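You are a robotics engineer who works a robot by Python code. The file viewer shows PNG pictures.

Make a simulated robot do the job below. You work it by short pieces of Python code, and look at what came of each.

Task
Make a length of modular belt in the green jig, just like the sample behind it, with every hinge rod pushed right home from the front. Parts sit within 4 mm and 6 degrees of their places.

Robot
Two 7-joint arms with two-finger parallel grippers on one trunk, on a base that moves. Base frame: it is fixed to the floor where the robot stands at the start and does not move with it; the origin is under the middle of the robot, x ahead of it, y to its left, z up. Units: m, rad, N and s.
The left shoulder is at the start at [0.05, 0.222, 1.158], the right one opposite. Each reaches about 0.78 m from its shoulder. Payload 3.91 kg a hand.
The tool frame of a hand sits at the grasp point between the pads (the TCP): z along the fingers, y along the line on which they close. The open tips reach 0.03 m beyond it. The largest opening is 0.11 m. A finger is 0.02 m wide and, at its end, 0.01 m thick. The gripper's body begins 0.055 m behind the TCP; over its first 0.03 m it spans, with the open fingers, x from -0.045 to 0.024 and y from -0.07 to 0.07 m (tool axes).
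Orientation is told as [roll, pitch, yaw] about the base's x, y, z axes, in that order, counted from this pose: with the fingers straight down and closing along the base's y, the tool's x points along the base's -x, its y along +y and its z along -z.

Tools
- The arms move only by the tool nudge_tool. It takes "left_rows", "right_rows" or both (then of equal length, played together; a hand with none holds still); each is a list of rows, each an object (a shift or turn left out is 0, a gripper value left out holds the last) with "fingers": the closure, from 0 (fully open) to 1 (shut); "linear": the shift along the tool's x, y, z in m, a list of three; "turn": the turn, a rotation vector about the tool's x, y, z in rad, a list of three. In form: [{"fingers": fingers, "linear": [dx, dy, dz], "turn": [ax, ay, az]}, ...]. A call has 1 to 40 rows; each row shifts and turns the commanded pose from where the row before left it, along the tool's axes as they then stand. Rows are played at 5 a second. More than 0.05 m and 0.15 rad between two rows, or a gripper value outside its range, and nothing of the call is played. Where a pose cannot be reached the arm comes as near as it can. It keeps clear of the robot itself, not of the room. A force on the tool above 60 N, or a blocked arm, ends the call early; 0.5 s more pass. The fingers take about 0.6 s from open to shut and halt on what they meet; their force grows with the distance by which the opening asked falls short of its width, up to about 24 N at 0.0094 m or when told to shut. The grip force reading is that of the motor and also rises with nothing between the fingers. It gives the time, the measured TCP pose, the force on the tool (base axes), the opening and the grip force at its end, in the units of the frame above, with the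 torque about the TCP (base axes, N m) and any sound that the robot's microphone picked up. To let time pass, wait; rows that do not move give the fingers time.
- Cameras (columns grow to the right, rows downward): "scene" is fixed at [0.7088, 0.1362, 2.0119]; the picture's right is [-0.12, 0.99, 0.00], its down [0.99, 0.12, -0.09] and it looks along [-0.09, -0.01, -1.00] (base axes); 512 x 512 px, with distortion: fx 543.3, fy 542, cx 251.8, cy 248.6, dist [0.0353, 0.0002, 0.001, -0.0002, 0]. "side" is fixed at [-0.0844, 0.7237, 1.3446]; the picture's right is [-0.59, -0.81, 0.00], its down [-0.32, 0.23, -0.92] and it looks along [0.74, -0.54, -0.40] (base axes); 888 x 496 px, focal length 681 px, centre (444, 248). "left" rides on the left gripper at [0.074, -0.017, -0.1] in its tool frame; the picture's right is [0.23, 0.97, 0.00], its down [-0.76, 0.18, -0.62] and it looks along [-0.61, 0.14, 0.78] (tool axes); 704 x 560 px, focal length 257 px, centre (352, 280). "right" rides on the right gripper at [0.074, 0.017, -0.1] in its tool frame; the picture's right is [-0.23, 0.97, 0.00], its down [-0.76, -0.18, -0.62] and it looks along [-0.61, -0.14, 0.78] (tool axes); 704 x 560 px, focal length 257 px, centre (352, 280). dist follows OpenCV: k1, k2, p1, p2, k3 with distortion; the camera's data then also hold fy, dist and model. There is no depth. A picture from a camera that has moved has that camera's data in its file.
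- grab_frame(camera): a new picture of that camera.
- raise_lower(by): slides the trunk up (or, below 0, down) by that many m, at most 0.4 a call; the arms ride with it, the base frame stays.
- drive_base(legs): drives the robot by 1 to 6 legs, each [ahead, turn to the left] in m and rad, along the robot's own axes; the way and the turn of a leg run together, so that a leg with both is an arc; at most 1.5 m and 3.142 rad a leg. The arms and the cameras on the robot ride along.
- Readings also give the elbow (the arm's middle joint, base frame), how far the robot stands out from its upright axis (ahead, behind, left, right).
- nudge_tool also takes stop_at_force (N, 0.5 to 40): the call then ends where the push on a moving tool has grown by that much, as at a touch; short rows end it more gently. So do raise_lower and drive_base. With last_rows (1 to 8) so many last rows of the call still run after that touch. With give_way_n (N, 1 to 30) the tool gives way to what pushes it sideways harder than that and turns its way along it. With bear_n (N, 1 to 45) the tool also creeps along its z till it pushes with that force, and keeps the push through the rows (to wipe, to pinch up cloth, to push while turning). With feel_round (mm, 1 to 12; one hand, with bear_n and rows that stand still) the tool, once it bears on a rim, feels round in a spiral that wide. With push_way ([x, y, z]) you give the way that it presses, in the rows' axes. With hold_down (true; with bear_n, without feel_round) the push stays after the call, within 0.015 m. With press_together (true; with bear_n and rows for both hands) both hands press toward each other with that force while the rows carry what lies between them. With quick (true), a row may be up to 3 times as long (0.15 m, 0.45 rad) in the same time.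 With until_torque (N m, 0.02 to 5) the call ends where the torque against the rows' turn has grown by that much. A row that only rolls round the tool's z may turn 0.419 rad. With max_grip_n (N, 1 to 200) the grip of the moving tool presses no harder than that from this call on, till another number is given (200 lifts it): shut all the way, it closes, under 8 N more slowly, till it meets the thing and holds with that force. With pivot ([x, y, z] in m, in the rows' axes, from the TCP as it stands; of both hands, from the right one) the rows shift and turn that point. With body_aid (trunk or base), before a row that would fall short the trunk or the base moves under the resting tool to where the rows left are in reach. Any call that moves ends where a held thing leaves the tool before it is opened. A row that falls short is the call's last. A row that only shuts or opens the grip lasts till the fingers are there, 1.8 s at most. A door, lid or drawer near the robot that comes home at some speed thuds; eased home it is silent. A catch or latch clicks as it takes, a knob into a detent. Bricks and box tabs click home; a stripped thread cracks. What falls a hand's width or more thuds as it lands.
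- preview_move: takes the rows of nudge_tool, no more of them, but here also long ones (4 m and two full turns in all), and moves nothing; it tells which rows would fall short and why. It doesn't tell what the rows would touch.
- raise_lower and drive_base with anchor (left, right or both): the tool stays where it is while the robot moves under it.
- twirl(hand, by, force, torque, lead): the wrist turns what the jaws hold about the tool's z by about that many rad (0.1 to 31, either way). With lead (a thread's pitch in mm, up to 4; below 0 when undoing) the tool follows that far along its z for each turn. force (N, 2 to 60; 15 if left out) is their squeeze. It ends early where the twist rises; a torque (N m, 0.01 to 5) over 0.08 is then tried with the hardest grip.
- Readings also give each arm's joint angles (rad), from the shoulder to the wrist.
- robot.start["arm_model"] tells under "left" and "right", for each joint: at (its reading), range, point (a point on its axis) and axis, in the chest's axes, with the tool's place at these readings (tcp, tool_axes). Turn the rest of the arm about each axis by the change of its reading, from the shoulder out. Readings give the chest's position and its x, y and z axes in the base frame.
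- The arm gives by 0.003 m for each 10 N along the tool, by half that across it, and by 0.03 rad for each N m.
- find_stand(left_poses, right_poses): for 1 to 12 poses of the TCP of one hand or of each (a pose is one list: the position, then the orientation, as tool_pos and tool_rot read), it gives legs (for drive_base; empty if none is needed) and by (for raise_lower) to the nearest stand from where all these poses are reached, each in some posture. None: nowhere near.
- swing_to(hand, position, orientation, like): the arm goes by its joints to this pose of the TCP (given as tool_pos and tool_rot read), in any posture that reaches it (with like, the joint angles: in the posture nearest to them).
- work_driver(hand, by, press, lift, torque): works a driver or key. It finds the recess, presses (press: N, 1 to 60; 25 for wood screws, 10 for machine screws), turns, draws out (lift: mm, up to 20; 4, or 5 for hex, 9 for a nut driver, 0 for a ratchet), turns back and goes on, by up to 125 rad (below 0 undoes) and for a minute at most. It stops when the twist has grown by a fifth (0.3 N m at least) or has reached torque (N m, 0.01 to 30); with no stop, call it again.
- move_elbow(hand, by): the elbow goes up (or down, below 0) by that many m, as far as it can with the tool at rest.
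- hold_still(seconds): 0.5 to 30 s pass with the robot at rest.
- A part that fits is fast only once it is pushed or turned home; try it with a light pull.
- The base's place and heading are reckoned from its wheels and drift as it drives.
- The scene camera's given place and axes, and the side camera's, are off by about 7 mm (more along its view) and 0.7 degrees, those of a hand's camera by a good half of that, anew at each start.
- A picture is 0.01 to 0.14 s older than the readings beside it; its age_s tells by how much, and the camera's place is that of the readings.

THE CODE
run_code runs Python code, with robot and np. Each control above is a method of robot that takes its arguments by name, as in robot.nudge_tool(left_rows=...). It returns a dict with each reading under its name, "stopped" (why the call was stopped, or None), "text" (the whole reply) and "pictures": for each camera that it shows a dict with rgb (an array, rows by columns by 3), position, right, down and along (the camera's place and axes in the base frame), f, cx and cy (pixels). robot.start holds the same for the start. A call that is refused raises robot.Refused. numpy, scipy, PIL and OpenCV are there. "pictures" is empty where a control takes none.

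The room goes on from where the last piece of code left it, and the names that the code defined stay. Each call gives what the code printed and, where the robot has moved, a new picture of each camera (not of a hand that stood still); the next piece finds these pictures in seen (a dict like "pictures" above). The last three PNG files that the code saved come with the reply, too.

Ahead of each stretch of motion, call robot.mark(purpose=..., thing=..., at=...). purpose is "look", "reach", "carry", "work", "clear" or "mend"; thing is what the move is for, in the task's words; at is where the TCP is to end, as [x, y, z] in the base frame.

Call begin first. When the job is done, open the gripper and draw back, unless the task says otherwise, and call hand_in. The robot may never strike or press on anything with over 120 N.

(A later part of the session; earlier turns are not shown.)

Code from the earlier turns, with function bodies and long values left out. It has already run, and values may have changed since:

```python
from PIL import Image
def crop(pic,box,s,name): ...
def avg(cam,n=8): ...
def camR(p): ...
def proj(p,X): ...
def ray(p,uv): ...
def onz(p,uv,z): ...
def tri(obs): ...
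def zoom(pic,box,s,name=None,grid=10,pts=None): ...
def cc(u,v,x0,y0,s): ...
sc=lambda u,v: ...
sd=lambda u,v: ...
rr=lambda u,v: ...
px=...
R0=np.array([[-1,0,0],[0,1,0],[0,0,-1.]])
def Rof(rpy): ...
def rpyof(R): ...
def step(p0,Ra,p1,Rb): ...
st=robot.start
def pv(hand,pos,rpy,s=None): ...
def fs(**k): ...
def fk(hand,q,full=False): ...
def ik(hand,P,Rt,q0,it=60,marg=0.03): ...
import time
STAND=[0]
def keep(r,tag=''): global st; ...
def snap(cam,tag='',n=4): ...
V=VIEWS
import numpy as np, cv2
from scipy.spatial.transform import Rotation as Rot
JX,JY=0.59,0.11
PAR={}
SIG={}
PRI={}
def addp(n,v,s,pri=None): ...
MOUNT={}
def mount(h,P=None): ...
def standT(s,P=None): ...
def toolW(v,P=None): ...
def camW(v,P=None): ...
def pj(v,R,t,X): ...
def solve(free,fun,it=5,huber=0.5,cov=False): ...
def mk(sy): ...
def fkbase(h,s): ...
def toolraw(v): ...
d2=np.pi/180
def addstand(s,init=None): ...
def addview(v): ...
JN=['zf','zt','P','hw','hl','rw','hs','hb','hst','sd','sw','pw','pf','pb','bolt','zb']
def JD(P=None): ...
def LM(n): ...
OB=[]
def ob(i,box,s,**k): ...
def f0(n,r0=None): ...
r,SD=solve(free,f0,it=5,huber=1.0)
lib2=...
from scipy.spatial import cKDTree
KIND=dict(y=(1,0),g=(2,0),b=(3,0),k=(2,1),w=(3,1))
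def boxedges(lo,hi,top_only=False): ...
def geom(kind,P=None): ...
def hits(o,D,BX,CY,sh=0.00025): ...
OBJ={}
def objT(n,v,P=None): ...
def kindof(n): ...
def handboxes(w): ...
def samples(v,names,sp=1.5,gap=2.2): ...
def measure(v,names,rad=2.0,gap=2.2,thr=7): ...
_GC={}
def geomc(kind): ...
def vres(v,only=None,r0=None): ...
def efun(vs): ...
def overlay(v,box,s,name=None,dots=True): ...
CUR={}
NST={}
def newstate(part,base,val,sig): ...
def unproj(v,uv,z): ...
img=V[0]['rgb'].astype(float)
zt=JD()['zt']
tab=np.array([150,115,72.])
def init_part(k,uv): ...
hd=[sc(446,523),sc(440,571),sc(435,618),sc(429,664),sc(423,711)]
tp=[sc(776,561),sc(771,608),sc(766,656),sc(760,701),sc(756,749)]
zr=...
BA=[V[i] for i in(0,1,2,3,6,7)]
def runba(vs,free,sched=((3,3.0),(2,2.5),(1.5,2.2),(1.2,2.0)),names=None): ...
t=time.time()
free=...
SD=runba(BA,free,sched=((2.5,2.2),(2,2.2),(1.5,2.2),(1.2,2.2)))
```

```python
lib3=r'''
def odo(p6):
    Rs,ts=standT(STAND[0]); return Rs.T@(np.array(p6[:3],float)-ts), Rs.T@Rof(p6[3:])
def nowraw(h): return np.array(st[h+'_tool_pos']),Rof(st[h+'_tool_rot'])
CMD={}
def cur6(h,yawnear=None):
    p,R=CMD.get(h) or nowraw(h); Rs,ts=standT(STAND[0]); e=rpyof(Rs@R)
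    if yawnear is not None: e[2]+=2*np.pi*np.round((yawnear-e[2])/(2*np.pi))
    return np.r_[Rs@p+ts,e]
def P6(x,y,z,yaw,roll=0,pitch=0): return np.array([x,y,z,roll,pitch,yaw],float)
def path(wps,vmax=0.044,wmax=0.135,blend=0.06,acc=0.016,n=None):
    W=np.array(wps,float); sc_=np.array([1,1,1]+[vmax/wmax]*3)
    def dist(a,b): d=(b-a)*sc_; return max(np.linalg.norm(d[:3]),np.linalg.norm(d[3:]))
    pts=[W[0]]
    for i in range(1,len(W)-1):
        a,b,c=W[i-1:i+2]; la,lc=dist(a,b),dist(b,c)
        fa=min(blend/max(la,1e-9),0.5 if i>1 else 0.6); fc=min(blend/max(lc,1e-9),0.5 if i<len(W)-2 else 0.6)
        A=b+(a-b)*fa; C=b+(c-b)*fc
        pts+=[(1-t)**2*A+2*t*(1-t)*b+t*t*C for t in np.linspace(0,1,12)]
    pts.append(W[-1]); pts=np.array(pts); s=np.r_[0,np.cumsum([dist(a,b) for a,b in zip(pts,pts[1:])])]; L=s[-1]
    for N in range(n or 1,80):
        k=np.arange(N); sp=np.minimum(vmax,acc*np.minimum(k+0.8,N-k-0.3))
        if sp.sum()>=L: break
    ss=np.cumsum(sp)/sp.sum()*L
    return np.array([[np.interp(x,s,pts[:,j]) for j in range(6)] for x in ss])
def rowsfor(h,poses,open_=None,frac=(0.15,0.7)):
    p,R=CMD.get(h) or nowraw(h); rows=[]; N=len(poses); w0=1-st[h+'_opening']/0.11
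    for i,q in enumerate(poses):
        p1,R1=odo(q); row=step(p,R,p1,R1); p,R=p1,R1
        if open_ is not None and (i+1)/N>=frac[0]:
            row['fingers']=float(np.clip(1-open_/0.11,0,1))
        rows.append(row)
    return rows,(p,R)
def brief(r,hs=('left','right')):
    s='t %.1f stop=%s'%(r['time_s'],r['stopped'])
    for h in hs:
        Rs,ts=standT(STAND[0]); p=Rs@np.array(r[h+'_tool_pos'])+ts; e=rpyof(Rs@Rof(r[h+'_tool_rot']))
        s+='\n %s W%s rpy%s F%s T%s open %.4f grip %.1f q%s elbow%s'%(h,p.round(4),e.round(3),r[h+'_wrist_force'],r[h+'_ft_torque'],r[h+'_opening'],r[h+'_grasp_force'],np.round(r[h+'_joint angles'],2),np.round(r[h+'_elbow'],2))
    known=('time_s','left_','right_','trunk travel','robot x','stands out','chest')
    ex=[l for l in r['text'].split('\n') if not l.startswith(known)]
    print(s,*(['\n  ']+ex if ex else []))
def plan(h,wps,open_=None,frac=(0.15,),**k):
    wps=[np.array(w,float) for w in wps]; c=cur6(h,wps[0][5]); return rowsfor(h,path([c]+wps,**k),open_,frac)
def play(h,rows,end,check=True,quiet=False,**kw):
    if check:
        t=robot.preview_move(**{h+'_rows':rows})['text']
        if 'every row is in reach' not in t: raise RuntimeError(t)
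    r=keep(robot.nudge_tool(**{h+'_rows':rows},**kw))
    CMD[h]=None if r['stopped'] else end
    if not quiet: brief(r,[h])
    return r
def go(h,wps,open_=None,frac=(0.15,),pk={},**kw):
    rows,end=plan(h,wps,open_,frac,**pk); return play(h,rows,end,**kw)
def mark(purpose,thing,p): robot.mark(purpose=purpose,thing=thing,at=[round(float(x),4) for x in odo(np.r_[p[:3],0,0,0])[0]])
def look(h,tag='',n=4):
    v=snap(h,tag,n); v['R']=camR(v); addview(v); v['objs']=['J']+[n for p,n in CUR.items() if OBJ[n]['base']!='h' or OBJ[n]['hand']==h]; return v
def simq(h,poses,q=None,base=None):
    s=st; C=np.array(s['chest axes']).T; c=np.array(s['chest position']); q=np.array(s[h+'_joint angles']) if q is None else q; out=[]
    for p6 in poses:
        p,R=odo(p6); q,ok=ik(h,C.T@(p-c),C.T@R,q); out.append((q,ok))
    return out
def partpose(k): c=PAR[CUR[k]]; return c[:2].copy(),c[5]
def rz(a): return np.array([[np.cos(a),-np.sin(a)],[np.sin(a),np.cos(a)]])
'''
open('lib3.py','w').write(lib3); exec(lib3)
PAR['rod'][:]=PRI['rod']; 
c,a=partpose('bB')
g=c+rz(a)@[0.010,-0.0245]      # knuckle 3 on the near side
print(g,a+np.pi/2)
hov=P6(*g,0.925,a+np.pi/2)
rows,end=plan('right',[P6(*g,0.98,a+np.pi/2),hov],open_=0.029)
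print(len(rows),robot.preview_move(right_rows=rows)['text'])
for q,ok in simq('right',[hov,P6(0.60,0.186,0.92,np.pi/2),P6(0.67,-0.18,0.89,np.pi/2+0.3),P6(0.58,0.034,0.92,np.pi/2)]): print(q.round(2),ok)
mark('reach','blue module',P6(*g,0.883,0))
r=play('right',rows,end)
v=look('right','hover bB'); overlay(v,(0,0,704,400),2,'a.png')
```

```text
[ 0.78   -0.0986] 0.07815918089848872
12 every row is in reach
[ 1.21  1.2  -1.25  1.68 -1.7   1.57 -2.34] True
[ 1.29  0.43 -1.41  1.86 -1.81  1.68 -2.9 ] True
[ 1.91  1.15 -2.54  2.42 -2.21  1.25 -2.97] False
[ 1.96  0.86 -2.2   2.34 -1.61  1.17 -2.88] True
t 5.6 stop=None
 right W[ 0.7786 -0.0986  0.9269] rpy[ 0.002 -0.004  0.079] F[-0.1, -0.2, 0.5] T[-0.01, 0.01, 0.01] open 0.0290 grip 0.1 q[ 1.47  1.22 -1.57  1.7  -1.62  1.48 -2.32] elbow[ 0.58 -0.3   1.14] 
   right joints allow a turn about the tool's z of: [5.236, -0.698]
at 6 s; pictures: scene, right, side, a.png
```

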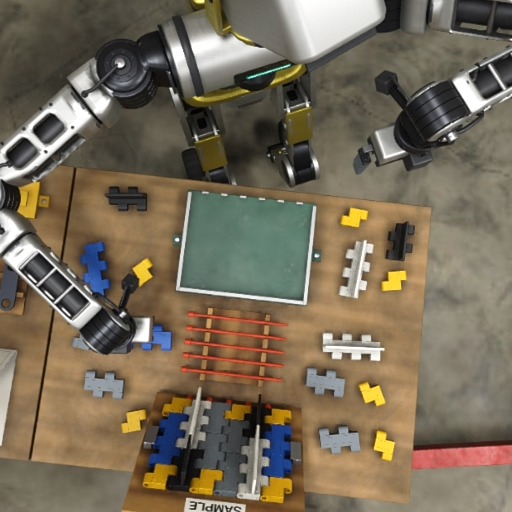

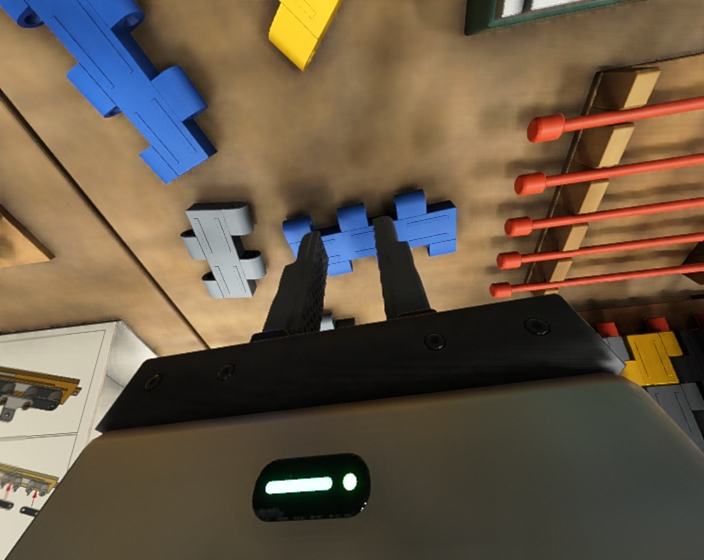

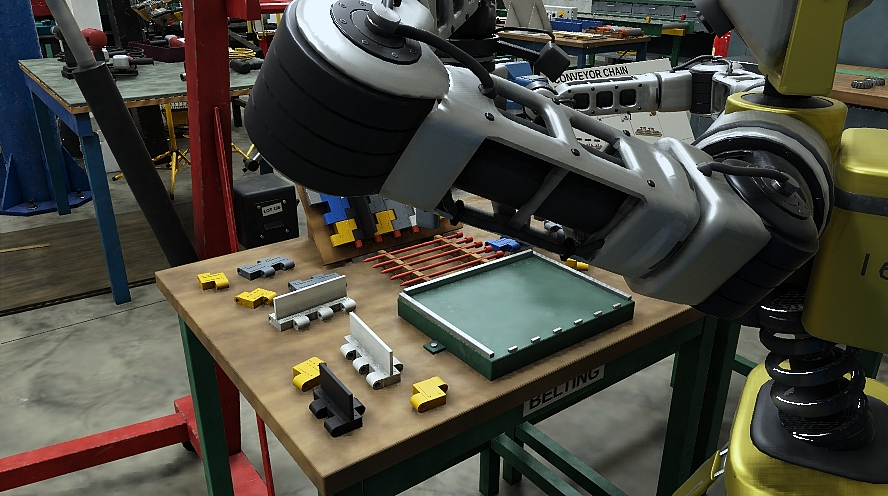

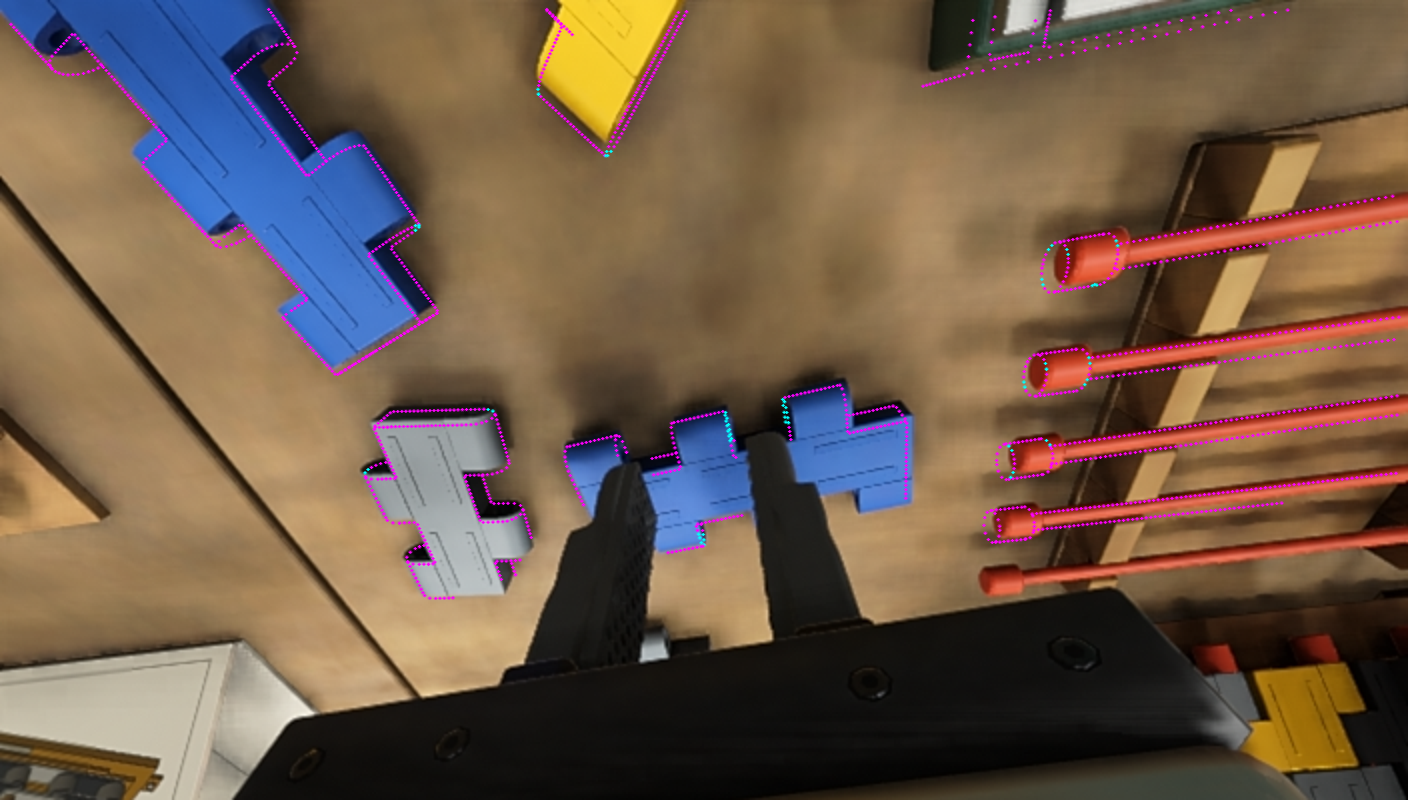

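```python
def mods(v): return [n for n in v['objs'] if kindof(n)!='r']
def prefit(v,names=None,sched=((8,4),(6,4),(4,3),(2.5,2.2))):
    n='view%d'%v['i']; s=SIG[n].copy(); SIG[n][:]=[.003]*3+[.005]*3
    for rad,gap in sched:
        measure(v,names or mods(v),rad,gap)
        if v['M'] is not None: solve([n],efun([v]),it=1,huber=0.25*rad)
    SIG[n][:]=s; return PAR[n].copy()
print(prefit(v))
BA.append(v)
def allfree(vs):
    f=['cam_scene','cam_side','cam_left','cam_right','jig','mod']+sorted({'stand%d'%v['stand'] for v in vs})+['view%d'%v['i'] for v in vs if v['cam'] in('left','right')]
    return f+sorted({n for v in vs for n in mods(v) if n!='J'})
def gba(vs,sched=((2,2.2),(1.5,2.2),(1.2,2.2)),show=True):
    free=allfree(vs)
    for rad,gap in sched:
        for v in vs: measure(v,mods(v),rad,gap)
        r,SD=solve(free,efun(vs),it=1,huber=0.25*rad)
    print('n',len(r),'mad',np.median(abs(r)).round(3))
    if show:
        for n in free:
            if not n.startswith('o_'): print(n,(PAR[n]*1000).round(2),(SD[n]*1000).round(1))
    return SD
SD=gba(BA)
print(partpose('bB'))
im=overlay(v,(270,170,470,340),7)
def drawtool(v,im,box,s,segs,col=(0,255,0)):
    Rc,tc=camW(v); Rt,pt=toolW(v)
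    for a,b in segs:
        u=pj(v,Rc,tc,np.array([a,b])@Rt.T+pt); u=(u-box[:2]+.5)*s
        cv2.line(im,tuple((u[0]*8).astype(int)),tuple((u[1]*8).astype(int)),col,1,cv2.LINE_AA,3)
def fingersegs(w): return [e for s in(1,-1) for e in boxedges((-.01,s*w/2,0.0),(.01,s*(w/2+.01),0.03))]
drawtool(v,im,np.array((270,170)),7,fingersegs(0.029)); Image.fromarray(im).save('a.png')
b=dict(rgb=np.clip((v['rgb']/255.)**0.5*255,0,255).astype(np.uint8)); zoom(b,(270,170,470,340),7,'b.png')
```

```text
[ 0.0028 -0.0013 -0.0019  0.0015  0.0011  0.0008]
n 10892 mad 0.146
cam_scene [ 1.44 -7.67  0.51  9.22  5.58  9.88] [1.9 1.6 2.6 1.7 1.4 0.3]
cam_side [22.08  4.54 -2.66  5.28 11.88  1.96] [1.3 1.2 2.1 0.3 0.4 0.2]
cam_left [ 0.71 -0.8   1.26 -2.57 -4.4   1.51] [2.  2.  2.  1.4 1.9 2.1]
cam_right [-1.6   1.95 -0.99  1.61  1.2   4.69] [1.8 1.9 2.  0.9 1.7 2.1]
jig [879.58 851.23  40.07 127.99 100.48   7.82   7.81  13.14   5.98   4.49   6.71 136.92 104.98 110.47 148.     8.  ] [2.2 2.2 0.1 0.3 0.2 0.1 0.1 0.2 0.2 0.1 0.1 0.3 0.2 0.2 5.  3. ]
mod [39.95 13.32 12.29  0.78  1.1   4.66 34.87] [0.1 0.  0.  0.  0.1 0.1 0.1]
stand0 [  8.52 -10.06   0.04  -0.18   0.08 -13.82] [2.3 2.6 0.3 0.5 0.5 2.7]
stand1 [  8.78  -7.3   -0.05   0.24  -0.05 -10.1 ] [1.9 1.9 0.3 0.5 0.5 2.5]
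view2 [ 0.12 -0.21  0.04 -0.36 -0.06 -0.16] [0.4 0.4 0.4 0.8 0.9 0.9]
view3 [-0.12  0.21  0.08 -0.32  0.25  0.22] [0.4 0.4 0.4 0.8 0.9 0.9]
view6 [-0.21  0.11 -0.08  0.31  0.12  0.09] [0.4 0.4 0.4 0.9 0.9 0.9]
view7 [ 0.09 -0.08  0.12 -0.26 -0.61 -0.35] [0.4 0.4 0.4 0.7 0.8 0.7]
view8 [ 0.12 -0.03 -0.17  0.85  0.3   0.06] [0.5 0.5 0.4 0.8 0.8 0.7]
(array([ 0.8021, -0.0852]), np.float64(-1.4901797730484476))
at 6 s; pictures: a.png, b.png
```

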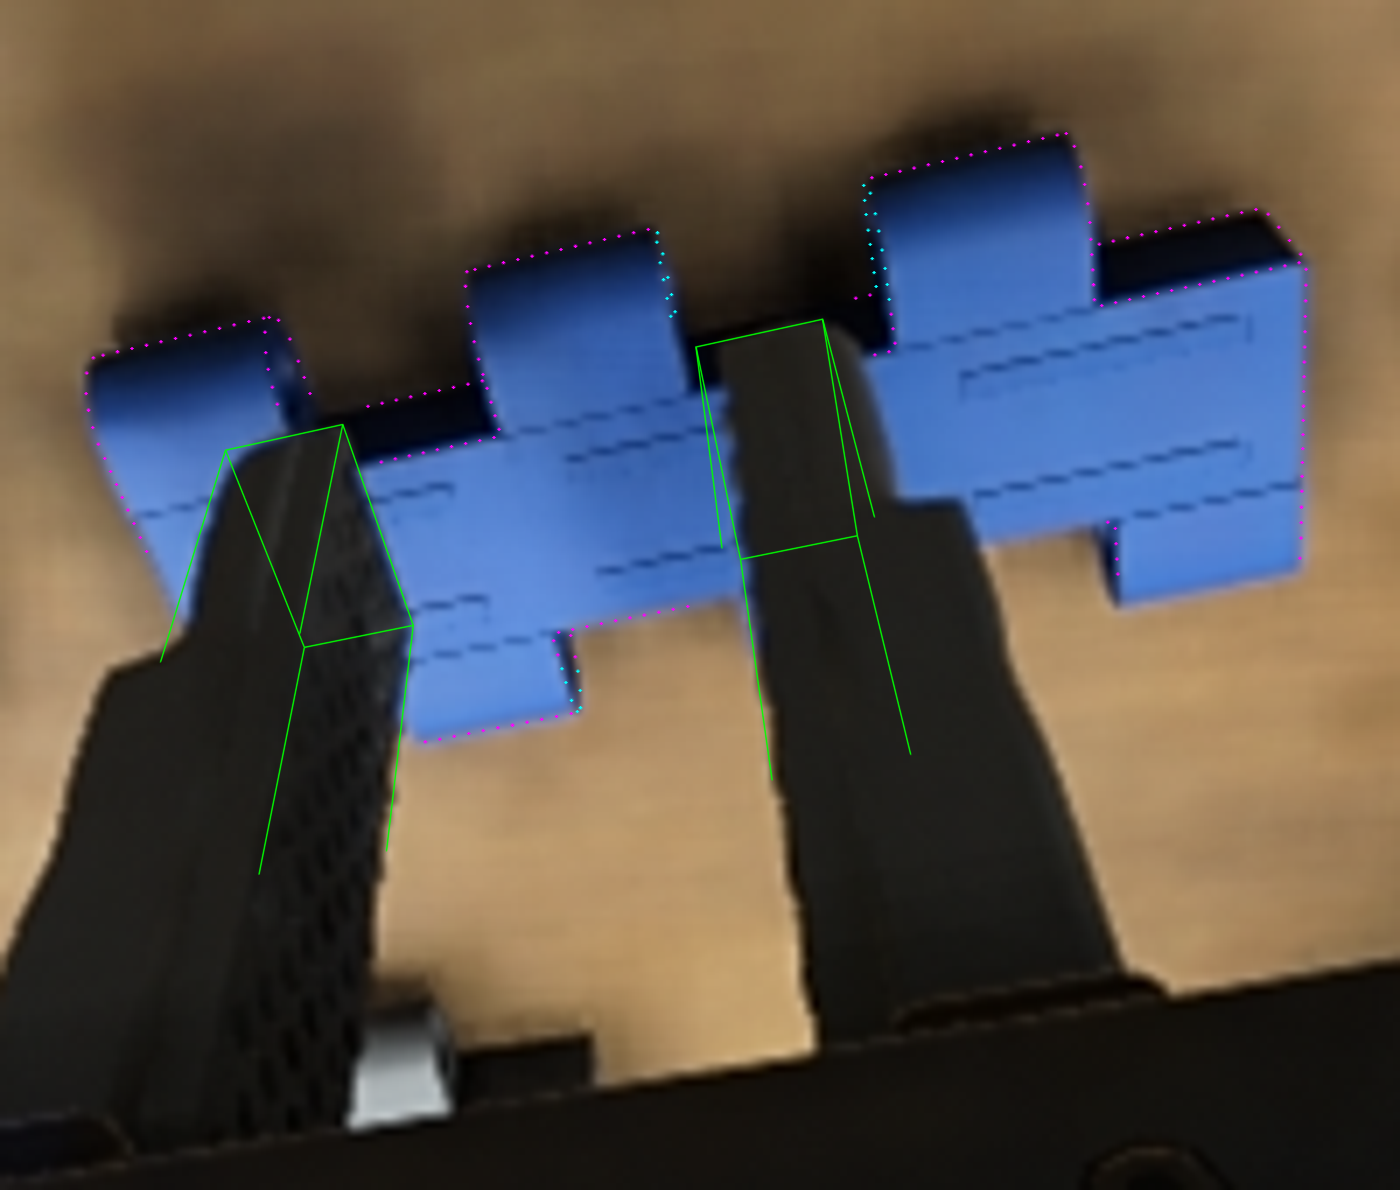

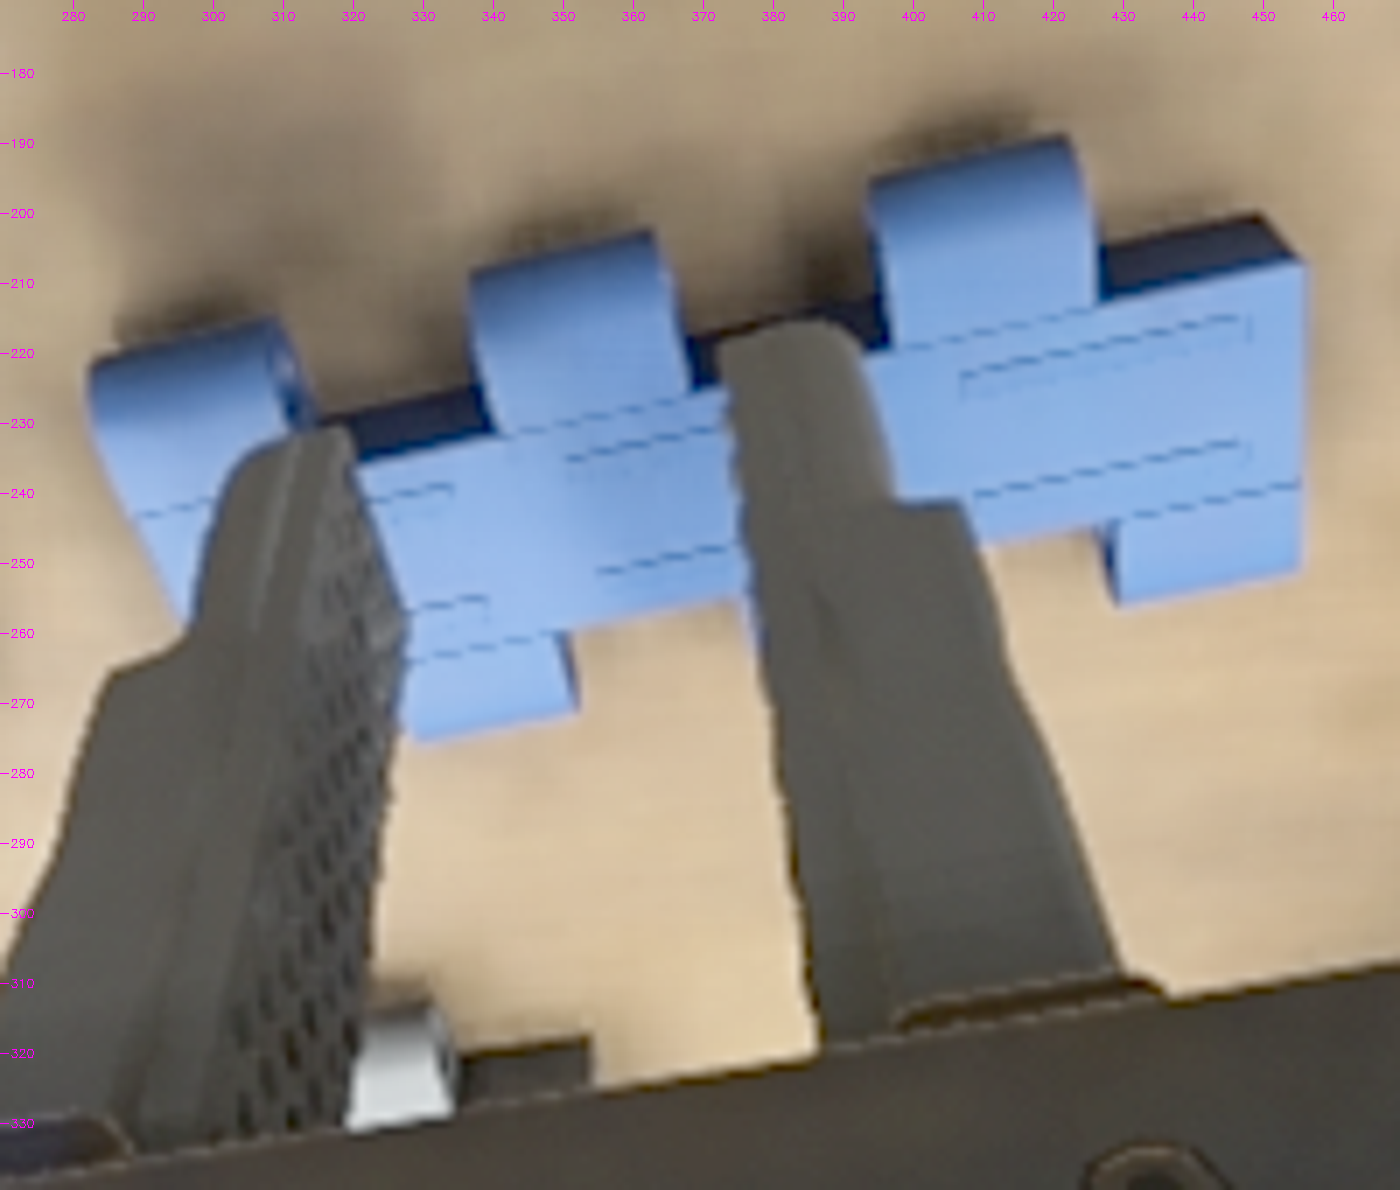

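```python
def gam(v,g=0.45): return dict(rgb=np.clip((v['rgb']/255.)**g*255,0,255).astype(np.uint8))
ims=[]
for i,bx in[(7,(215,230,285,300)),(7,(430,185,500,255)),(2,(200,190,270,260)),(2,(420,235,490,305)),(3,(215,230,285,300)),(6,(420,235,490,305))]:
    im=zoom(gam(V[i]),bx,7); ims.append(im)
    Rc,tc=camW(V[i]); Rt,pt=toolW(V[i])
    u=pj(V[i],Rc,tc,np.array([[x,y*0.055,0.03] for y in(-1,1) for x in(.01,-.01)])@Rt.T+pt)
    for a in u: cv2.drawMarker(im,tuple(((a-bx[:2]+.5)*7).astype(int)),(0,255,0),0,7,1)
    print(i,u.round(1).tolist())
Image.fromarray(np.vstack([np.hstack(ims[:3]),np.hstack(ims[3:])])).save('a.png')
```

```text
7 [[252.5, 244.5], [267.1, 271.2], [444.4, 202.4], [444.8, 235.3]]
7 [[252.5, 244.5], [267.1, 271.2], [444.4, 202.4], [444.8, 235.3]]
2 [[255.4, 207.3], [255.6, 239.9], [448.8, 247.8], [434.4, 274.2]]
2 [[255.4, 207.3], [255.6, 239.9], [448.8, 247.8], [434.4, 274.2]]
3 [[252.5, 244.5], [267.1, 271.2], [444.4, 202.4], [444.8, 235.3]]
6 [[255.4, 207.3], [255.6, 239.9], [448.8, 247.8], [434.4, 274.2]]
at 6 s; pictures: a.png
```

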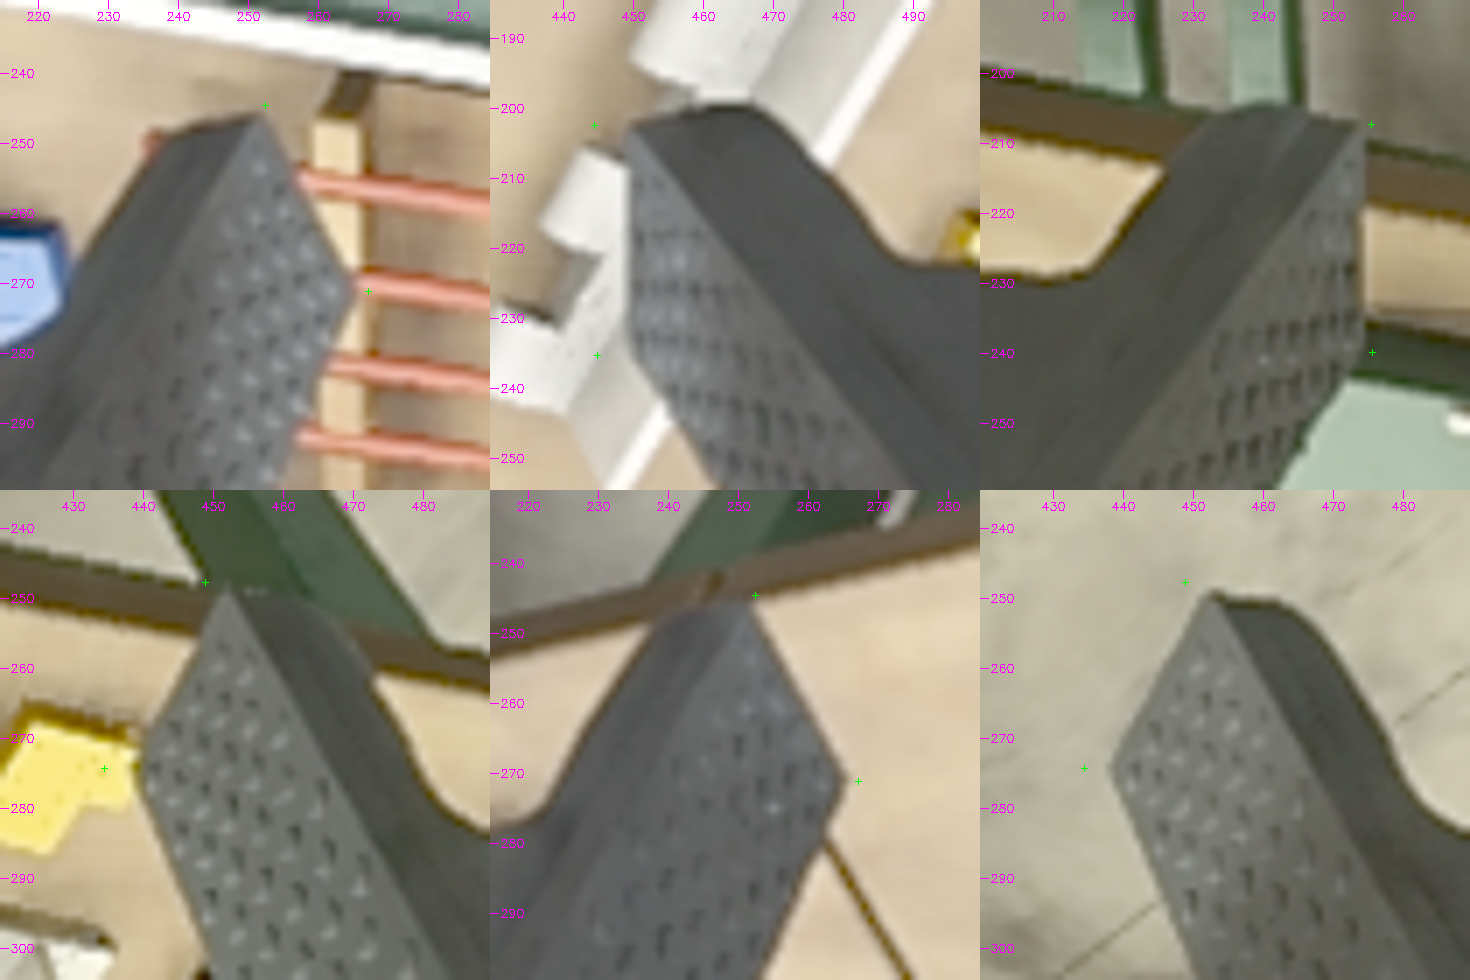

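```python
FT=[('right',0.11,-1,1,(251.3,245.3)),('right',0.11,-1,-1,(265.7,271.3)),('right',0.11,1,1,(449.0,202.3)),('right',0.11,1,-1,(449.6,235.0)),
    ('right',0.029,-1,1,(318.8,230.2)),('right',0.029,-1,-1,(328.2,258.5)),('right',0.029,1,1,(372.0,218.3)),
    ('left',0.11,-1,1,(254.3,207.3)),('left',0.11,-1,-1,(254.4,239.5)),('left',0.11,1,1,(452.5,248.5)),('left',0.11,1,-1,(437.8,274.5))]
addp('fin',[0.0005,0.01,0.03],[.001,.0005,.0004])
def finres():
    d,hx,z=PAR['fin']; return np.concatenate([pj(V[3],*mount(h),np.array([[sx*hx,sy*(w/2+d),z]]))[0]-uv for h,w,sy,sx,uv in FT])
EXTRA=[finres]
def efun2(vs):
    f=efun(vs)
    def fun(n,r0=None):
        e=np.concatenate([g() for g in EXTRA])
        return np.r_[f(n,None if r0 is None else r0[:-len(e)]),e]
    return fun
def gba(vs,sched=((2,2.2),(1.5,2.2),(1.2,2.2)),show=True):
    free=allfree(vs)+['fin']
    for rad,gap in sched:
        for v in vs: measure(v,mods(v),rad,gap)
        r,SD=solve(free,efun2(vs),it=1,huber=0.25*rad)
    print('n',len(r),'mad',np.median(abs(r)).round(3))
    if show:
        for n in free:
            if not n.startswith(('o_','view')) or (n.startswith('view') and int(n[4:])>len(V)-4): print(n,(PAR[n]*1000).round(2),(SD[n]*1000).round(1))
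    return SD
SD=gba(BA,sched=((6,2.2),(3,2.2),(2,2.2),(1.5,2.2),(1.2,2.2))); print(finres().round(1))
c,a=partpose('bB'); print(c,a); Rt,pt=toolW(V[8]); print(pt,rpyof(Rt),cur6('right'))
```

```text
n 10942 mad 0.147
cam_scene [ 1.59 -7.78 -0.26  9.25  5.7   9.9 ] [1.9 1.6 1.2 1.7 1.4 0.3]
cam_side [21.59  4.99 -3.91  5.28 11.86  1.99] [1.  0.9 0.9 0.3 0.4 0.2]
cam_left [-0.1  -1.4   2.57 -2.64 -4.91  2.19] [0.5 0.3 0.8 1.3 1.2 1.2]
cam_right [-2.43  1.02  0.44  1.61  0.78  5.38] [0.5 0.2 0.9 0.9 1.  1.2]
jig [877.97 849.61  40.1  128.09 100.55   7.82   7.81  13.16   5.99   4.5    6.72 137.03 105.06 110.54 148.     8.  ] [1.1 1.2 0.1 0.2 0.1 0.1 0.1 0.2 0.2 0.1 0.1 0.2 0.2 0.2 5.  3. ]
mod [39.97 13.33 12.3   0.77  1.1   4.67 34.91] [0.1 0.  0.  0.  0.1 0.1 0.1]
stand0 [  7.41  -9.06   0.04  -0.18   0.08 -12.91] [0.9 0.6 0.3 0.5 0.5 1.5]
stand1 [ 7.72 -6.73 -0.04  0.25 -0.05 -9.26] [0.6 0.3 0.3 0.4 0.5 1.3]
view6 [-0.15  0.06 -0.1   0.28  0.15  0.11] [0.4 0.4 0.4 0.8 0.9 0.8]
view7 [-0.03 -0.05  0.21 -0.32 -0.6  -0.38] [0.3 0.3 0.3 0.7 0.8 0.7]
view8 [ 0.18 -0.01 -0.23  0.92  0.26 -0.  ] [0.4 0.4 0.4 0.8 0.8 0.7]
fin [ 0.86  9.8  29.95] [0.3 0.1 0.4]
[ 0.1 -0.3  0.3  0.  -0.2 -0.8 -0.7 -0.7 -0.8  0.1 -0.2  0.3  0.1  0.1 -0.1 -0.1  0.1  0.  -0.1  0.   0.1  0.1]
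[ 0.8023 -0.0853] -1.4904554767366434
[ 0.7795 -0.0985  0.9266] [ 0.0033 -0.0038  0.0816] [ 0.7811 -0.0988  0.925   0.0001 -0.      0.0809]
at 6 s; pictures: none, as the robot has not moved
```

```python
c,a=partpose('bB'); g=c+rz(a)@[0.010,-0.0247]; zt=JD()['zt']
tg=P6(*g,zt+0.0325,a+np.pi/2); print(tg)
r=go('right',[P6(*g,0.91,a+np.pi/2),tg],pk=dict(vmax=0.012,acc=0.005),stop_at_force=5)
v=look('right','at bB'); print(prefit(v,sched=((4,3),(2.5,2.2),(1.5,2.2))))
Rt,pt=toolW(v); print(pt,rpyof(Rt),'knuckle frame',rz(-a)@(pt[:2]-c))
overlay(v,(230,120,530,340),4.5,'a.png')
```

```text
[ 0.7784 -0.0973  0.8821  0.      0.      0.0803]
t 7.8 stop=None
 right W[ 0.7785 -0.0984  0.8841] rpy[ 0.002 -0.004  0.082] F[0.1, -0.3, -0.1] T[0.0, 0.02, 0.01] open 0.0290 grip 0.1 q[ 1.38  1.2  -1.6   1.67 -1.66  1.37 -2.32] elbow[ 0.58 -0.3   1.13] 
   right joints allow a turn about the tool's z of: [5.236, -0.698]
[-0.0002 -0.0001 -0.0007  0.0017  0.0011  0.0001]
[ 0.7783 -0.098   0.884 ] [ 0.0038 -0.0034  0.0817] knuckle frame [ 0.0107 -0.0249]
at 8 s; pictures: scene, right, side, a.png
```

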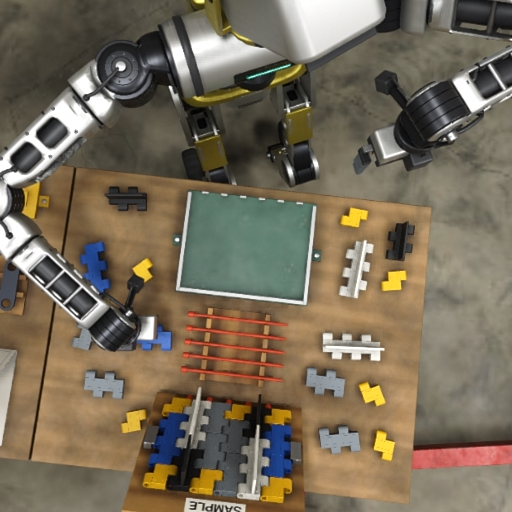

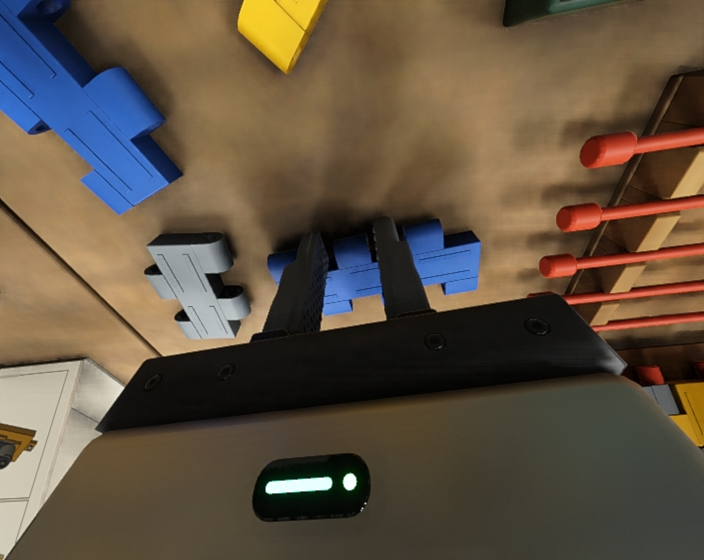

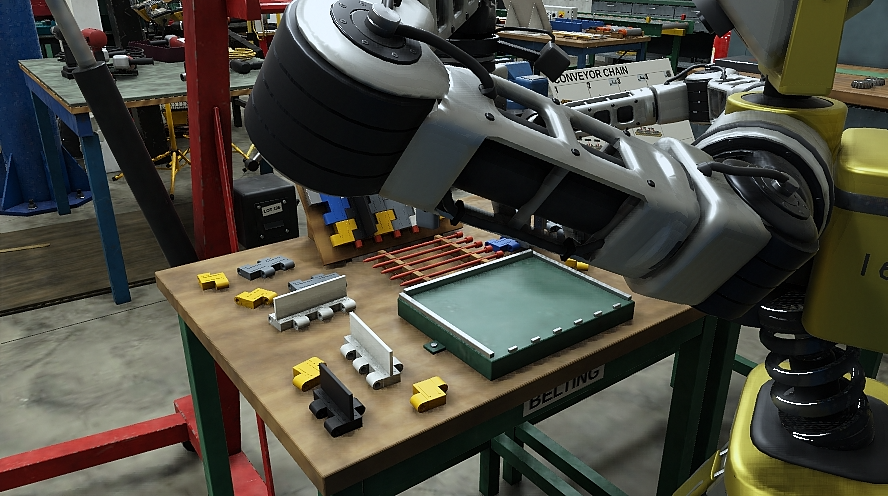

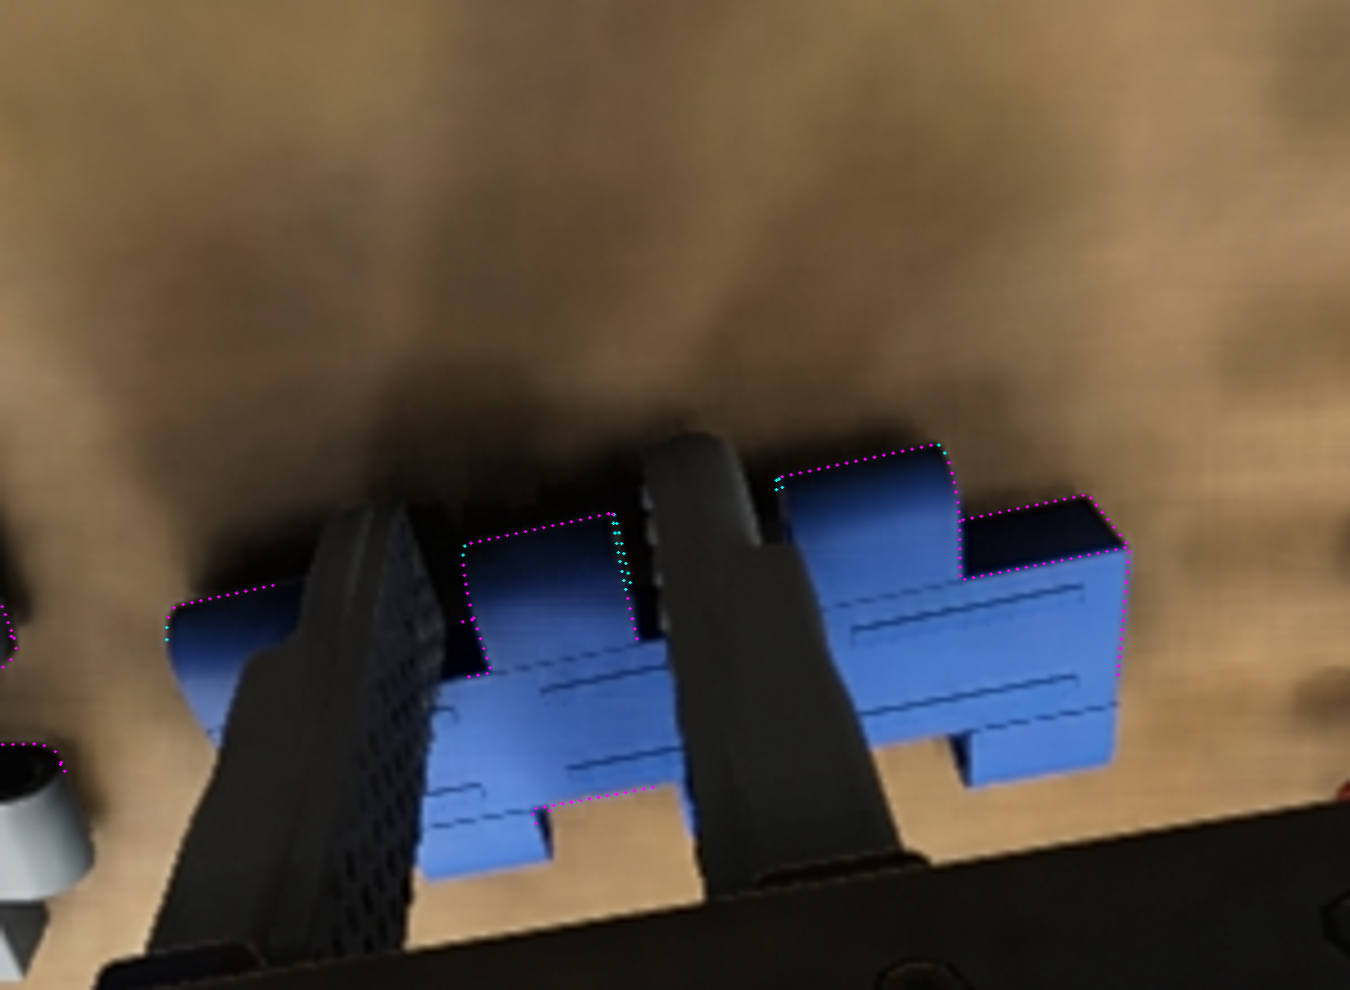

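```python
def handboxes(w):
    B=[]
    for s in(1,-1):
        for hx,th,z0,z1 in[(0.0103,0.0112,0.003,0.0302),(0.0108,0.0175,-0.03,0.010),(0.0125,0.021,-0.06,-0.008)]:
            y=sorted([s*(w/2-0.0002),s*(w/2+th)]); B.append(((-hx,y[0],z0),(hx,y[1],z1)))
    return np.array(B)
_samples=samples
src=lib2[lib2.index('def samples'):lib2.index('def measure')].replace("    for x0,y0,x1,y1 in v.get('mask'","        uu=S['uv'][:,0] if v['cam']=='right' else 704-S['uv'][:,0]; vis&=S['uv'][:,1]<(351 if v['cam']=='right' else 360)-(uu-150)*0.152\n    for x0,y0,x1,y1 in v.get('mask'")
exec(src)
BA.append(V[9])
def grab(h,part,v=None,center=None):
    # part goes into the hand: its pose relative to the tool, from the last estimates
    if v is not None: Rt,pt=toolW(v)
    else:
        Rs,ts=standT(STAND[0]); p,R=nowraw(h); Rt,pt=Rs@R,Rs@p+ts
    R,t=objT(CUR[part],None); Rt=Rt@R0; e=Rot.from_matrix(Rt.T@R).as_euler('xyz'); tl=Rt.T@(t-pt)
    k=np.round(e[2]/(np.pi/2))*np.pi/2; e[2]=k
    if center is not None: tl[1]=center
    n=newstate(part,'h',np.r_[tl,e],[.002,.002,.0007,.01,.01,.02]); OBJ[n]['hand']=h; return n
def tool_for(part,x,y,zb,yaw):
    c=PAR[CUR[part]]; Rl=Rot.from_euler('xyz',c[3:]).as_matrix(); Rw=Rot.from_euler('z',yaw).as_matrix()@Rl.T
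    e=Rot.from_matrix(Rw).as_euler('xyz'); return np.r_[np.array([x,y,zb])-Rw@c[:3],e]
mark('reach','blue module',tg)
r=keep(robot.nudge_tool(right_rows=[dict(fingers=1.0)])); brief(r,['right'])
n=grab('right','bB',V[9],center=0.010); print(PAR[n])
zf=JD()['zf']
tg=tool_for('bB',JX,JY-0.1003,zf+0.012,np.pi); print(tg)
c0=cur6('right'); up=c0.copy(); up[2]=0.965; ov=tg.copy(); ov[2]=0.965
mark('carry','blue module',tool_for('bB',JX,JY-0.1003,zf,np.pi))
r=go('right',[up,ov,tg],pk=dict(blend=0.035))
v=look('right','hover row6'); overlay(v,(0,0,704,400),2,'a.png')
```

```text
t 8.4 stop=None
 right W[ 0.7785 -0.0984  0.884 ] rpy[ 0.002 -0.004  0.082] F[0.0, -0.3, -0.2] T[0.0, -0.01, -0.03] open 0.0184 grip 23.7 q[ 1.38  1.2  -1.6   1.67 -1.66  1.37 -2.32] elbow[ 0.58 -0.3   1.13] 
   right joints allow a turn about the tool's z of: [5.236, -0.698]
[ 0.0248  0.01   -0.0345 -0.0034 -0.0038 -1.5708]
[ 0.5799  0.0346  0.9244  0.0038 -0.0034 -1.5708]
t 12.4 stop=None
 right W[0.578  0.0332 0.9249] rpy[ 0.005 -0.002 -1.573] F[0.2, 0.3, -0.7] T[0.0, 0.01, -0.03] open 0.0187 grip 24.2 q[ 1.44  0.98 -1.61  2.36 -1.73  1.52  0.24] elbow[ 0.62 -0.25  1.13] 
   right joints allow a turn about the tool's z of: [2.793, -3.142]
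at 12 s; pictures: scene, right, side, a.png
```

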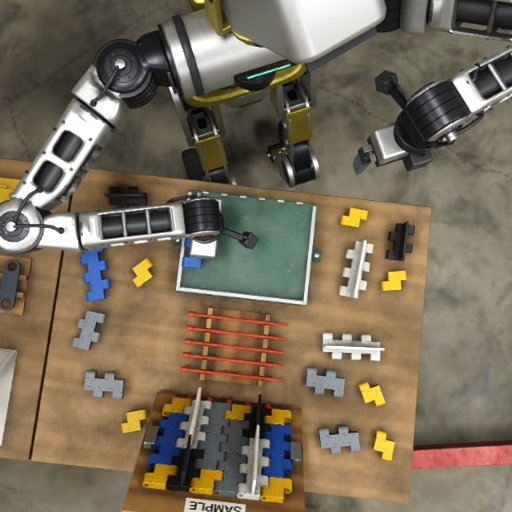

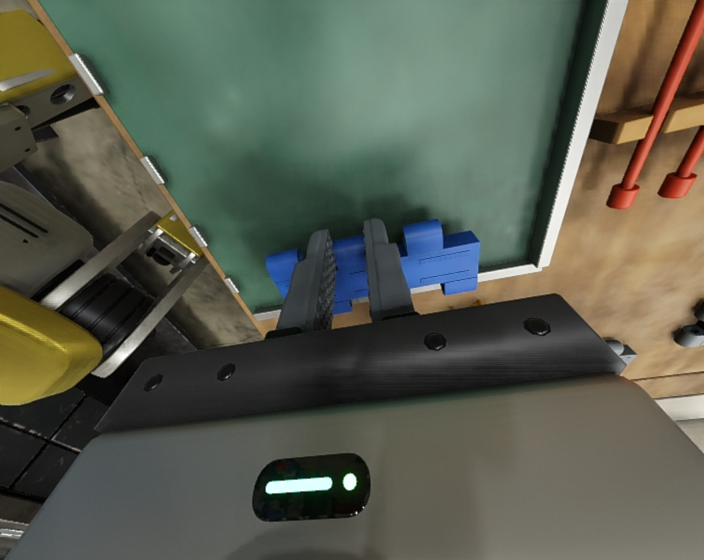

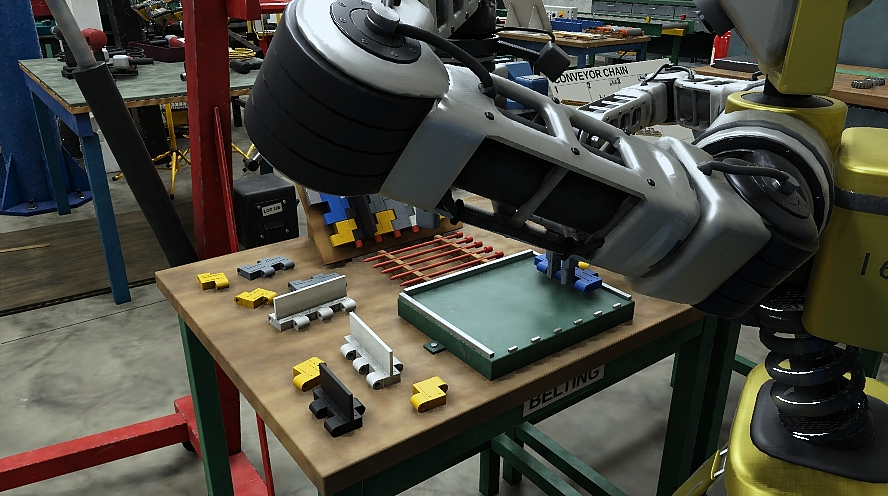

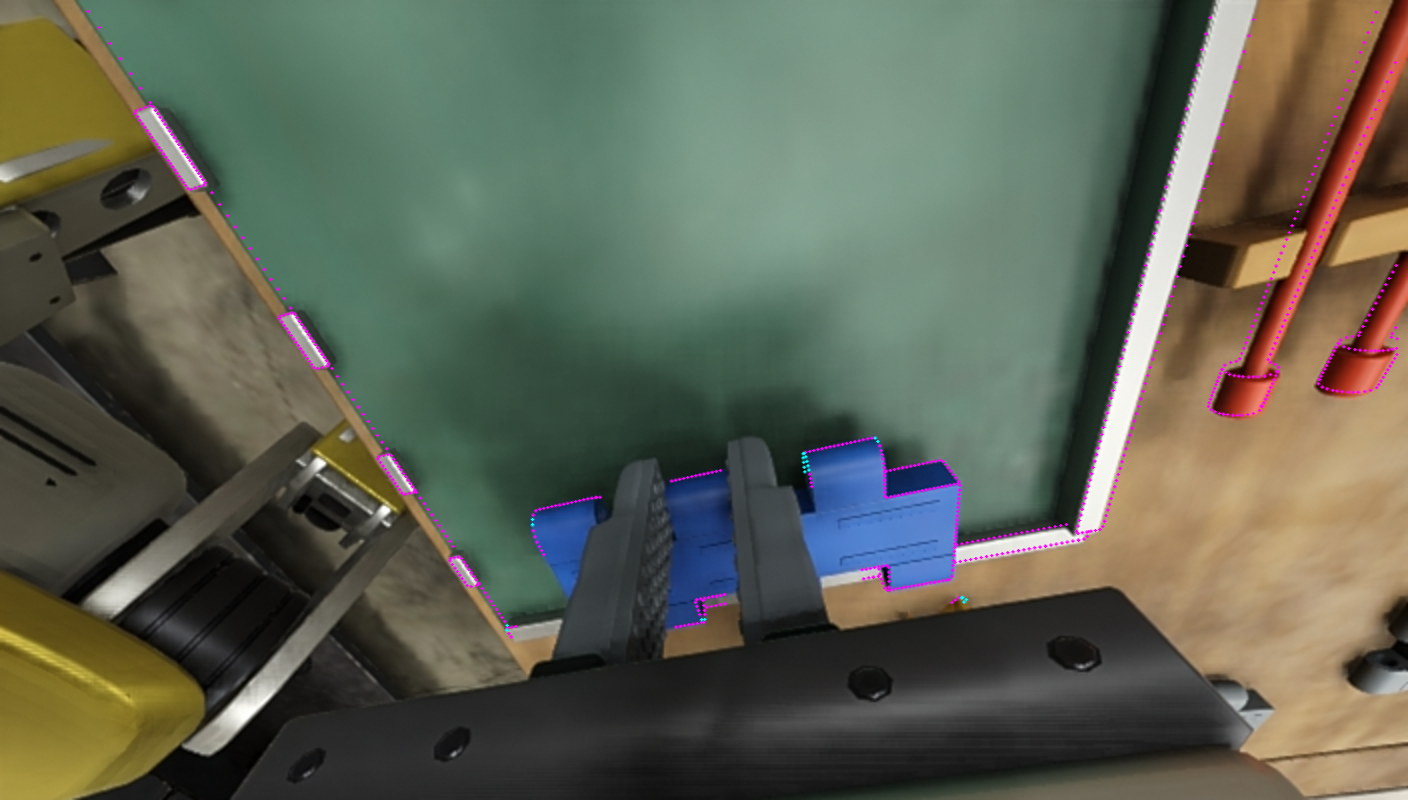

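```python
print(prefit(v,['J'],sched=((3,3),(2,2.2)))); BA.append(v)
SD=gba(BA); print(PAR[CUR['bB']],SD[CUR['bB']])
def held_world(part,v):
    R,t=objT(CUR[part],v); return np.r_[t-[JX,JY,JD()['zf']],Rot.from_matrix(R).as_euler('xyz')]
print(held_world('bB',v))
a=overlay(v,(50,40,190,200),5); b=overlay(v,(480,160,620,320),5); 
a2=zoom(v,(50,40,190,200),5); b2=zoom(gam(v,0.7),(480,160,620,320),5)
Image.fromarray(np.hstack([a,b])).save('a.png'); Image.fromarray(np.hstack([a2,b2])).save('b.png')
```

```text
[ 0.0003  0.0007 -0.     -0.0003 -0.0024  0.0066]
n 13671 mad 0.154
cam_scene [ 1.52 -8.04 -0.96  9.47  5.93  9.81] [1.9 1.6 1.1 1.7 1.3 0.3]
cam_side [21.52  4.34 -4.04  5.31 11.57  2.06] [0.8 0.7 0.7 0.3 0.4 0.2]
cam_left [-0.08 -1.37  2.73 -2.38 -4.91  1.73] [0.4 0.3 0.6 1.2 1.2 1.1]
cam_right [-2.21  1.07  0.63  2.08  1.59  4.45] [0.3 0.2 0.5 0.6 0.9 1. ]
jig [878.54 849.81  40.13 128.03 100.29   7.72   7.43  12.73   4.83   4.56   6.58 136.89 105.35 110.17 148.     8.  ] [0.6 0.6 0.1 0.1 0.1 0.  0.1 0.1 0.1 0.1 0.  0.2 0.1 0.1 5.  3. ]
mod [39.95 13.31 12.26  0.79  1.18  4.68 34.91] [0.  0.  0.  0.  0.1 0.1 0.1]
stand0 [  7.62  -9.27   0.11  -0.22   0.05 -13.78] [0.6 0.6 0.3 0.5 0.5 1.4]
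stand1 [ 7.77 -6.74 -0.11  0.57 -0.18 -9.47] [0.3 0.3 0.3 0.4 0.4 1.1]
view8 [ 0.11  0.04  0.12  0.76 -0.13 -0.41] [0.3 0.3 0.3 0.7 0.7 0.6]
view9 [-0.3  -0.03 -0.39  0.93  0.48 -0.17] [0.3 0.3 0.3 0.6 0.6 0.6]
view10 [ 0.43 -0.01 -0.21  0.74  0.09  1.65] [0.4 0.3 0.2 0.8 0.9 0.7]
fin [ 0.87  9.82 30.13] [0.2 0.1 0.4]
[ 0.0241  0.0102 -0.0339 -0.0021 -0.0037 -1.5693] [0.0003 0.0002 0.0005 0.0034 0.0027 0.0022]
[-0.0012 -0.1021  0.0121 -0.0017  0.0017 -3.1411]
at 12 s; pictures: a.png, b.png
```

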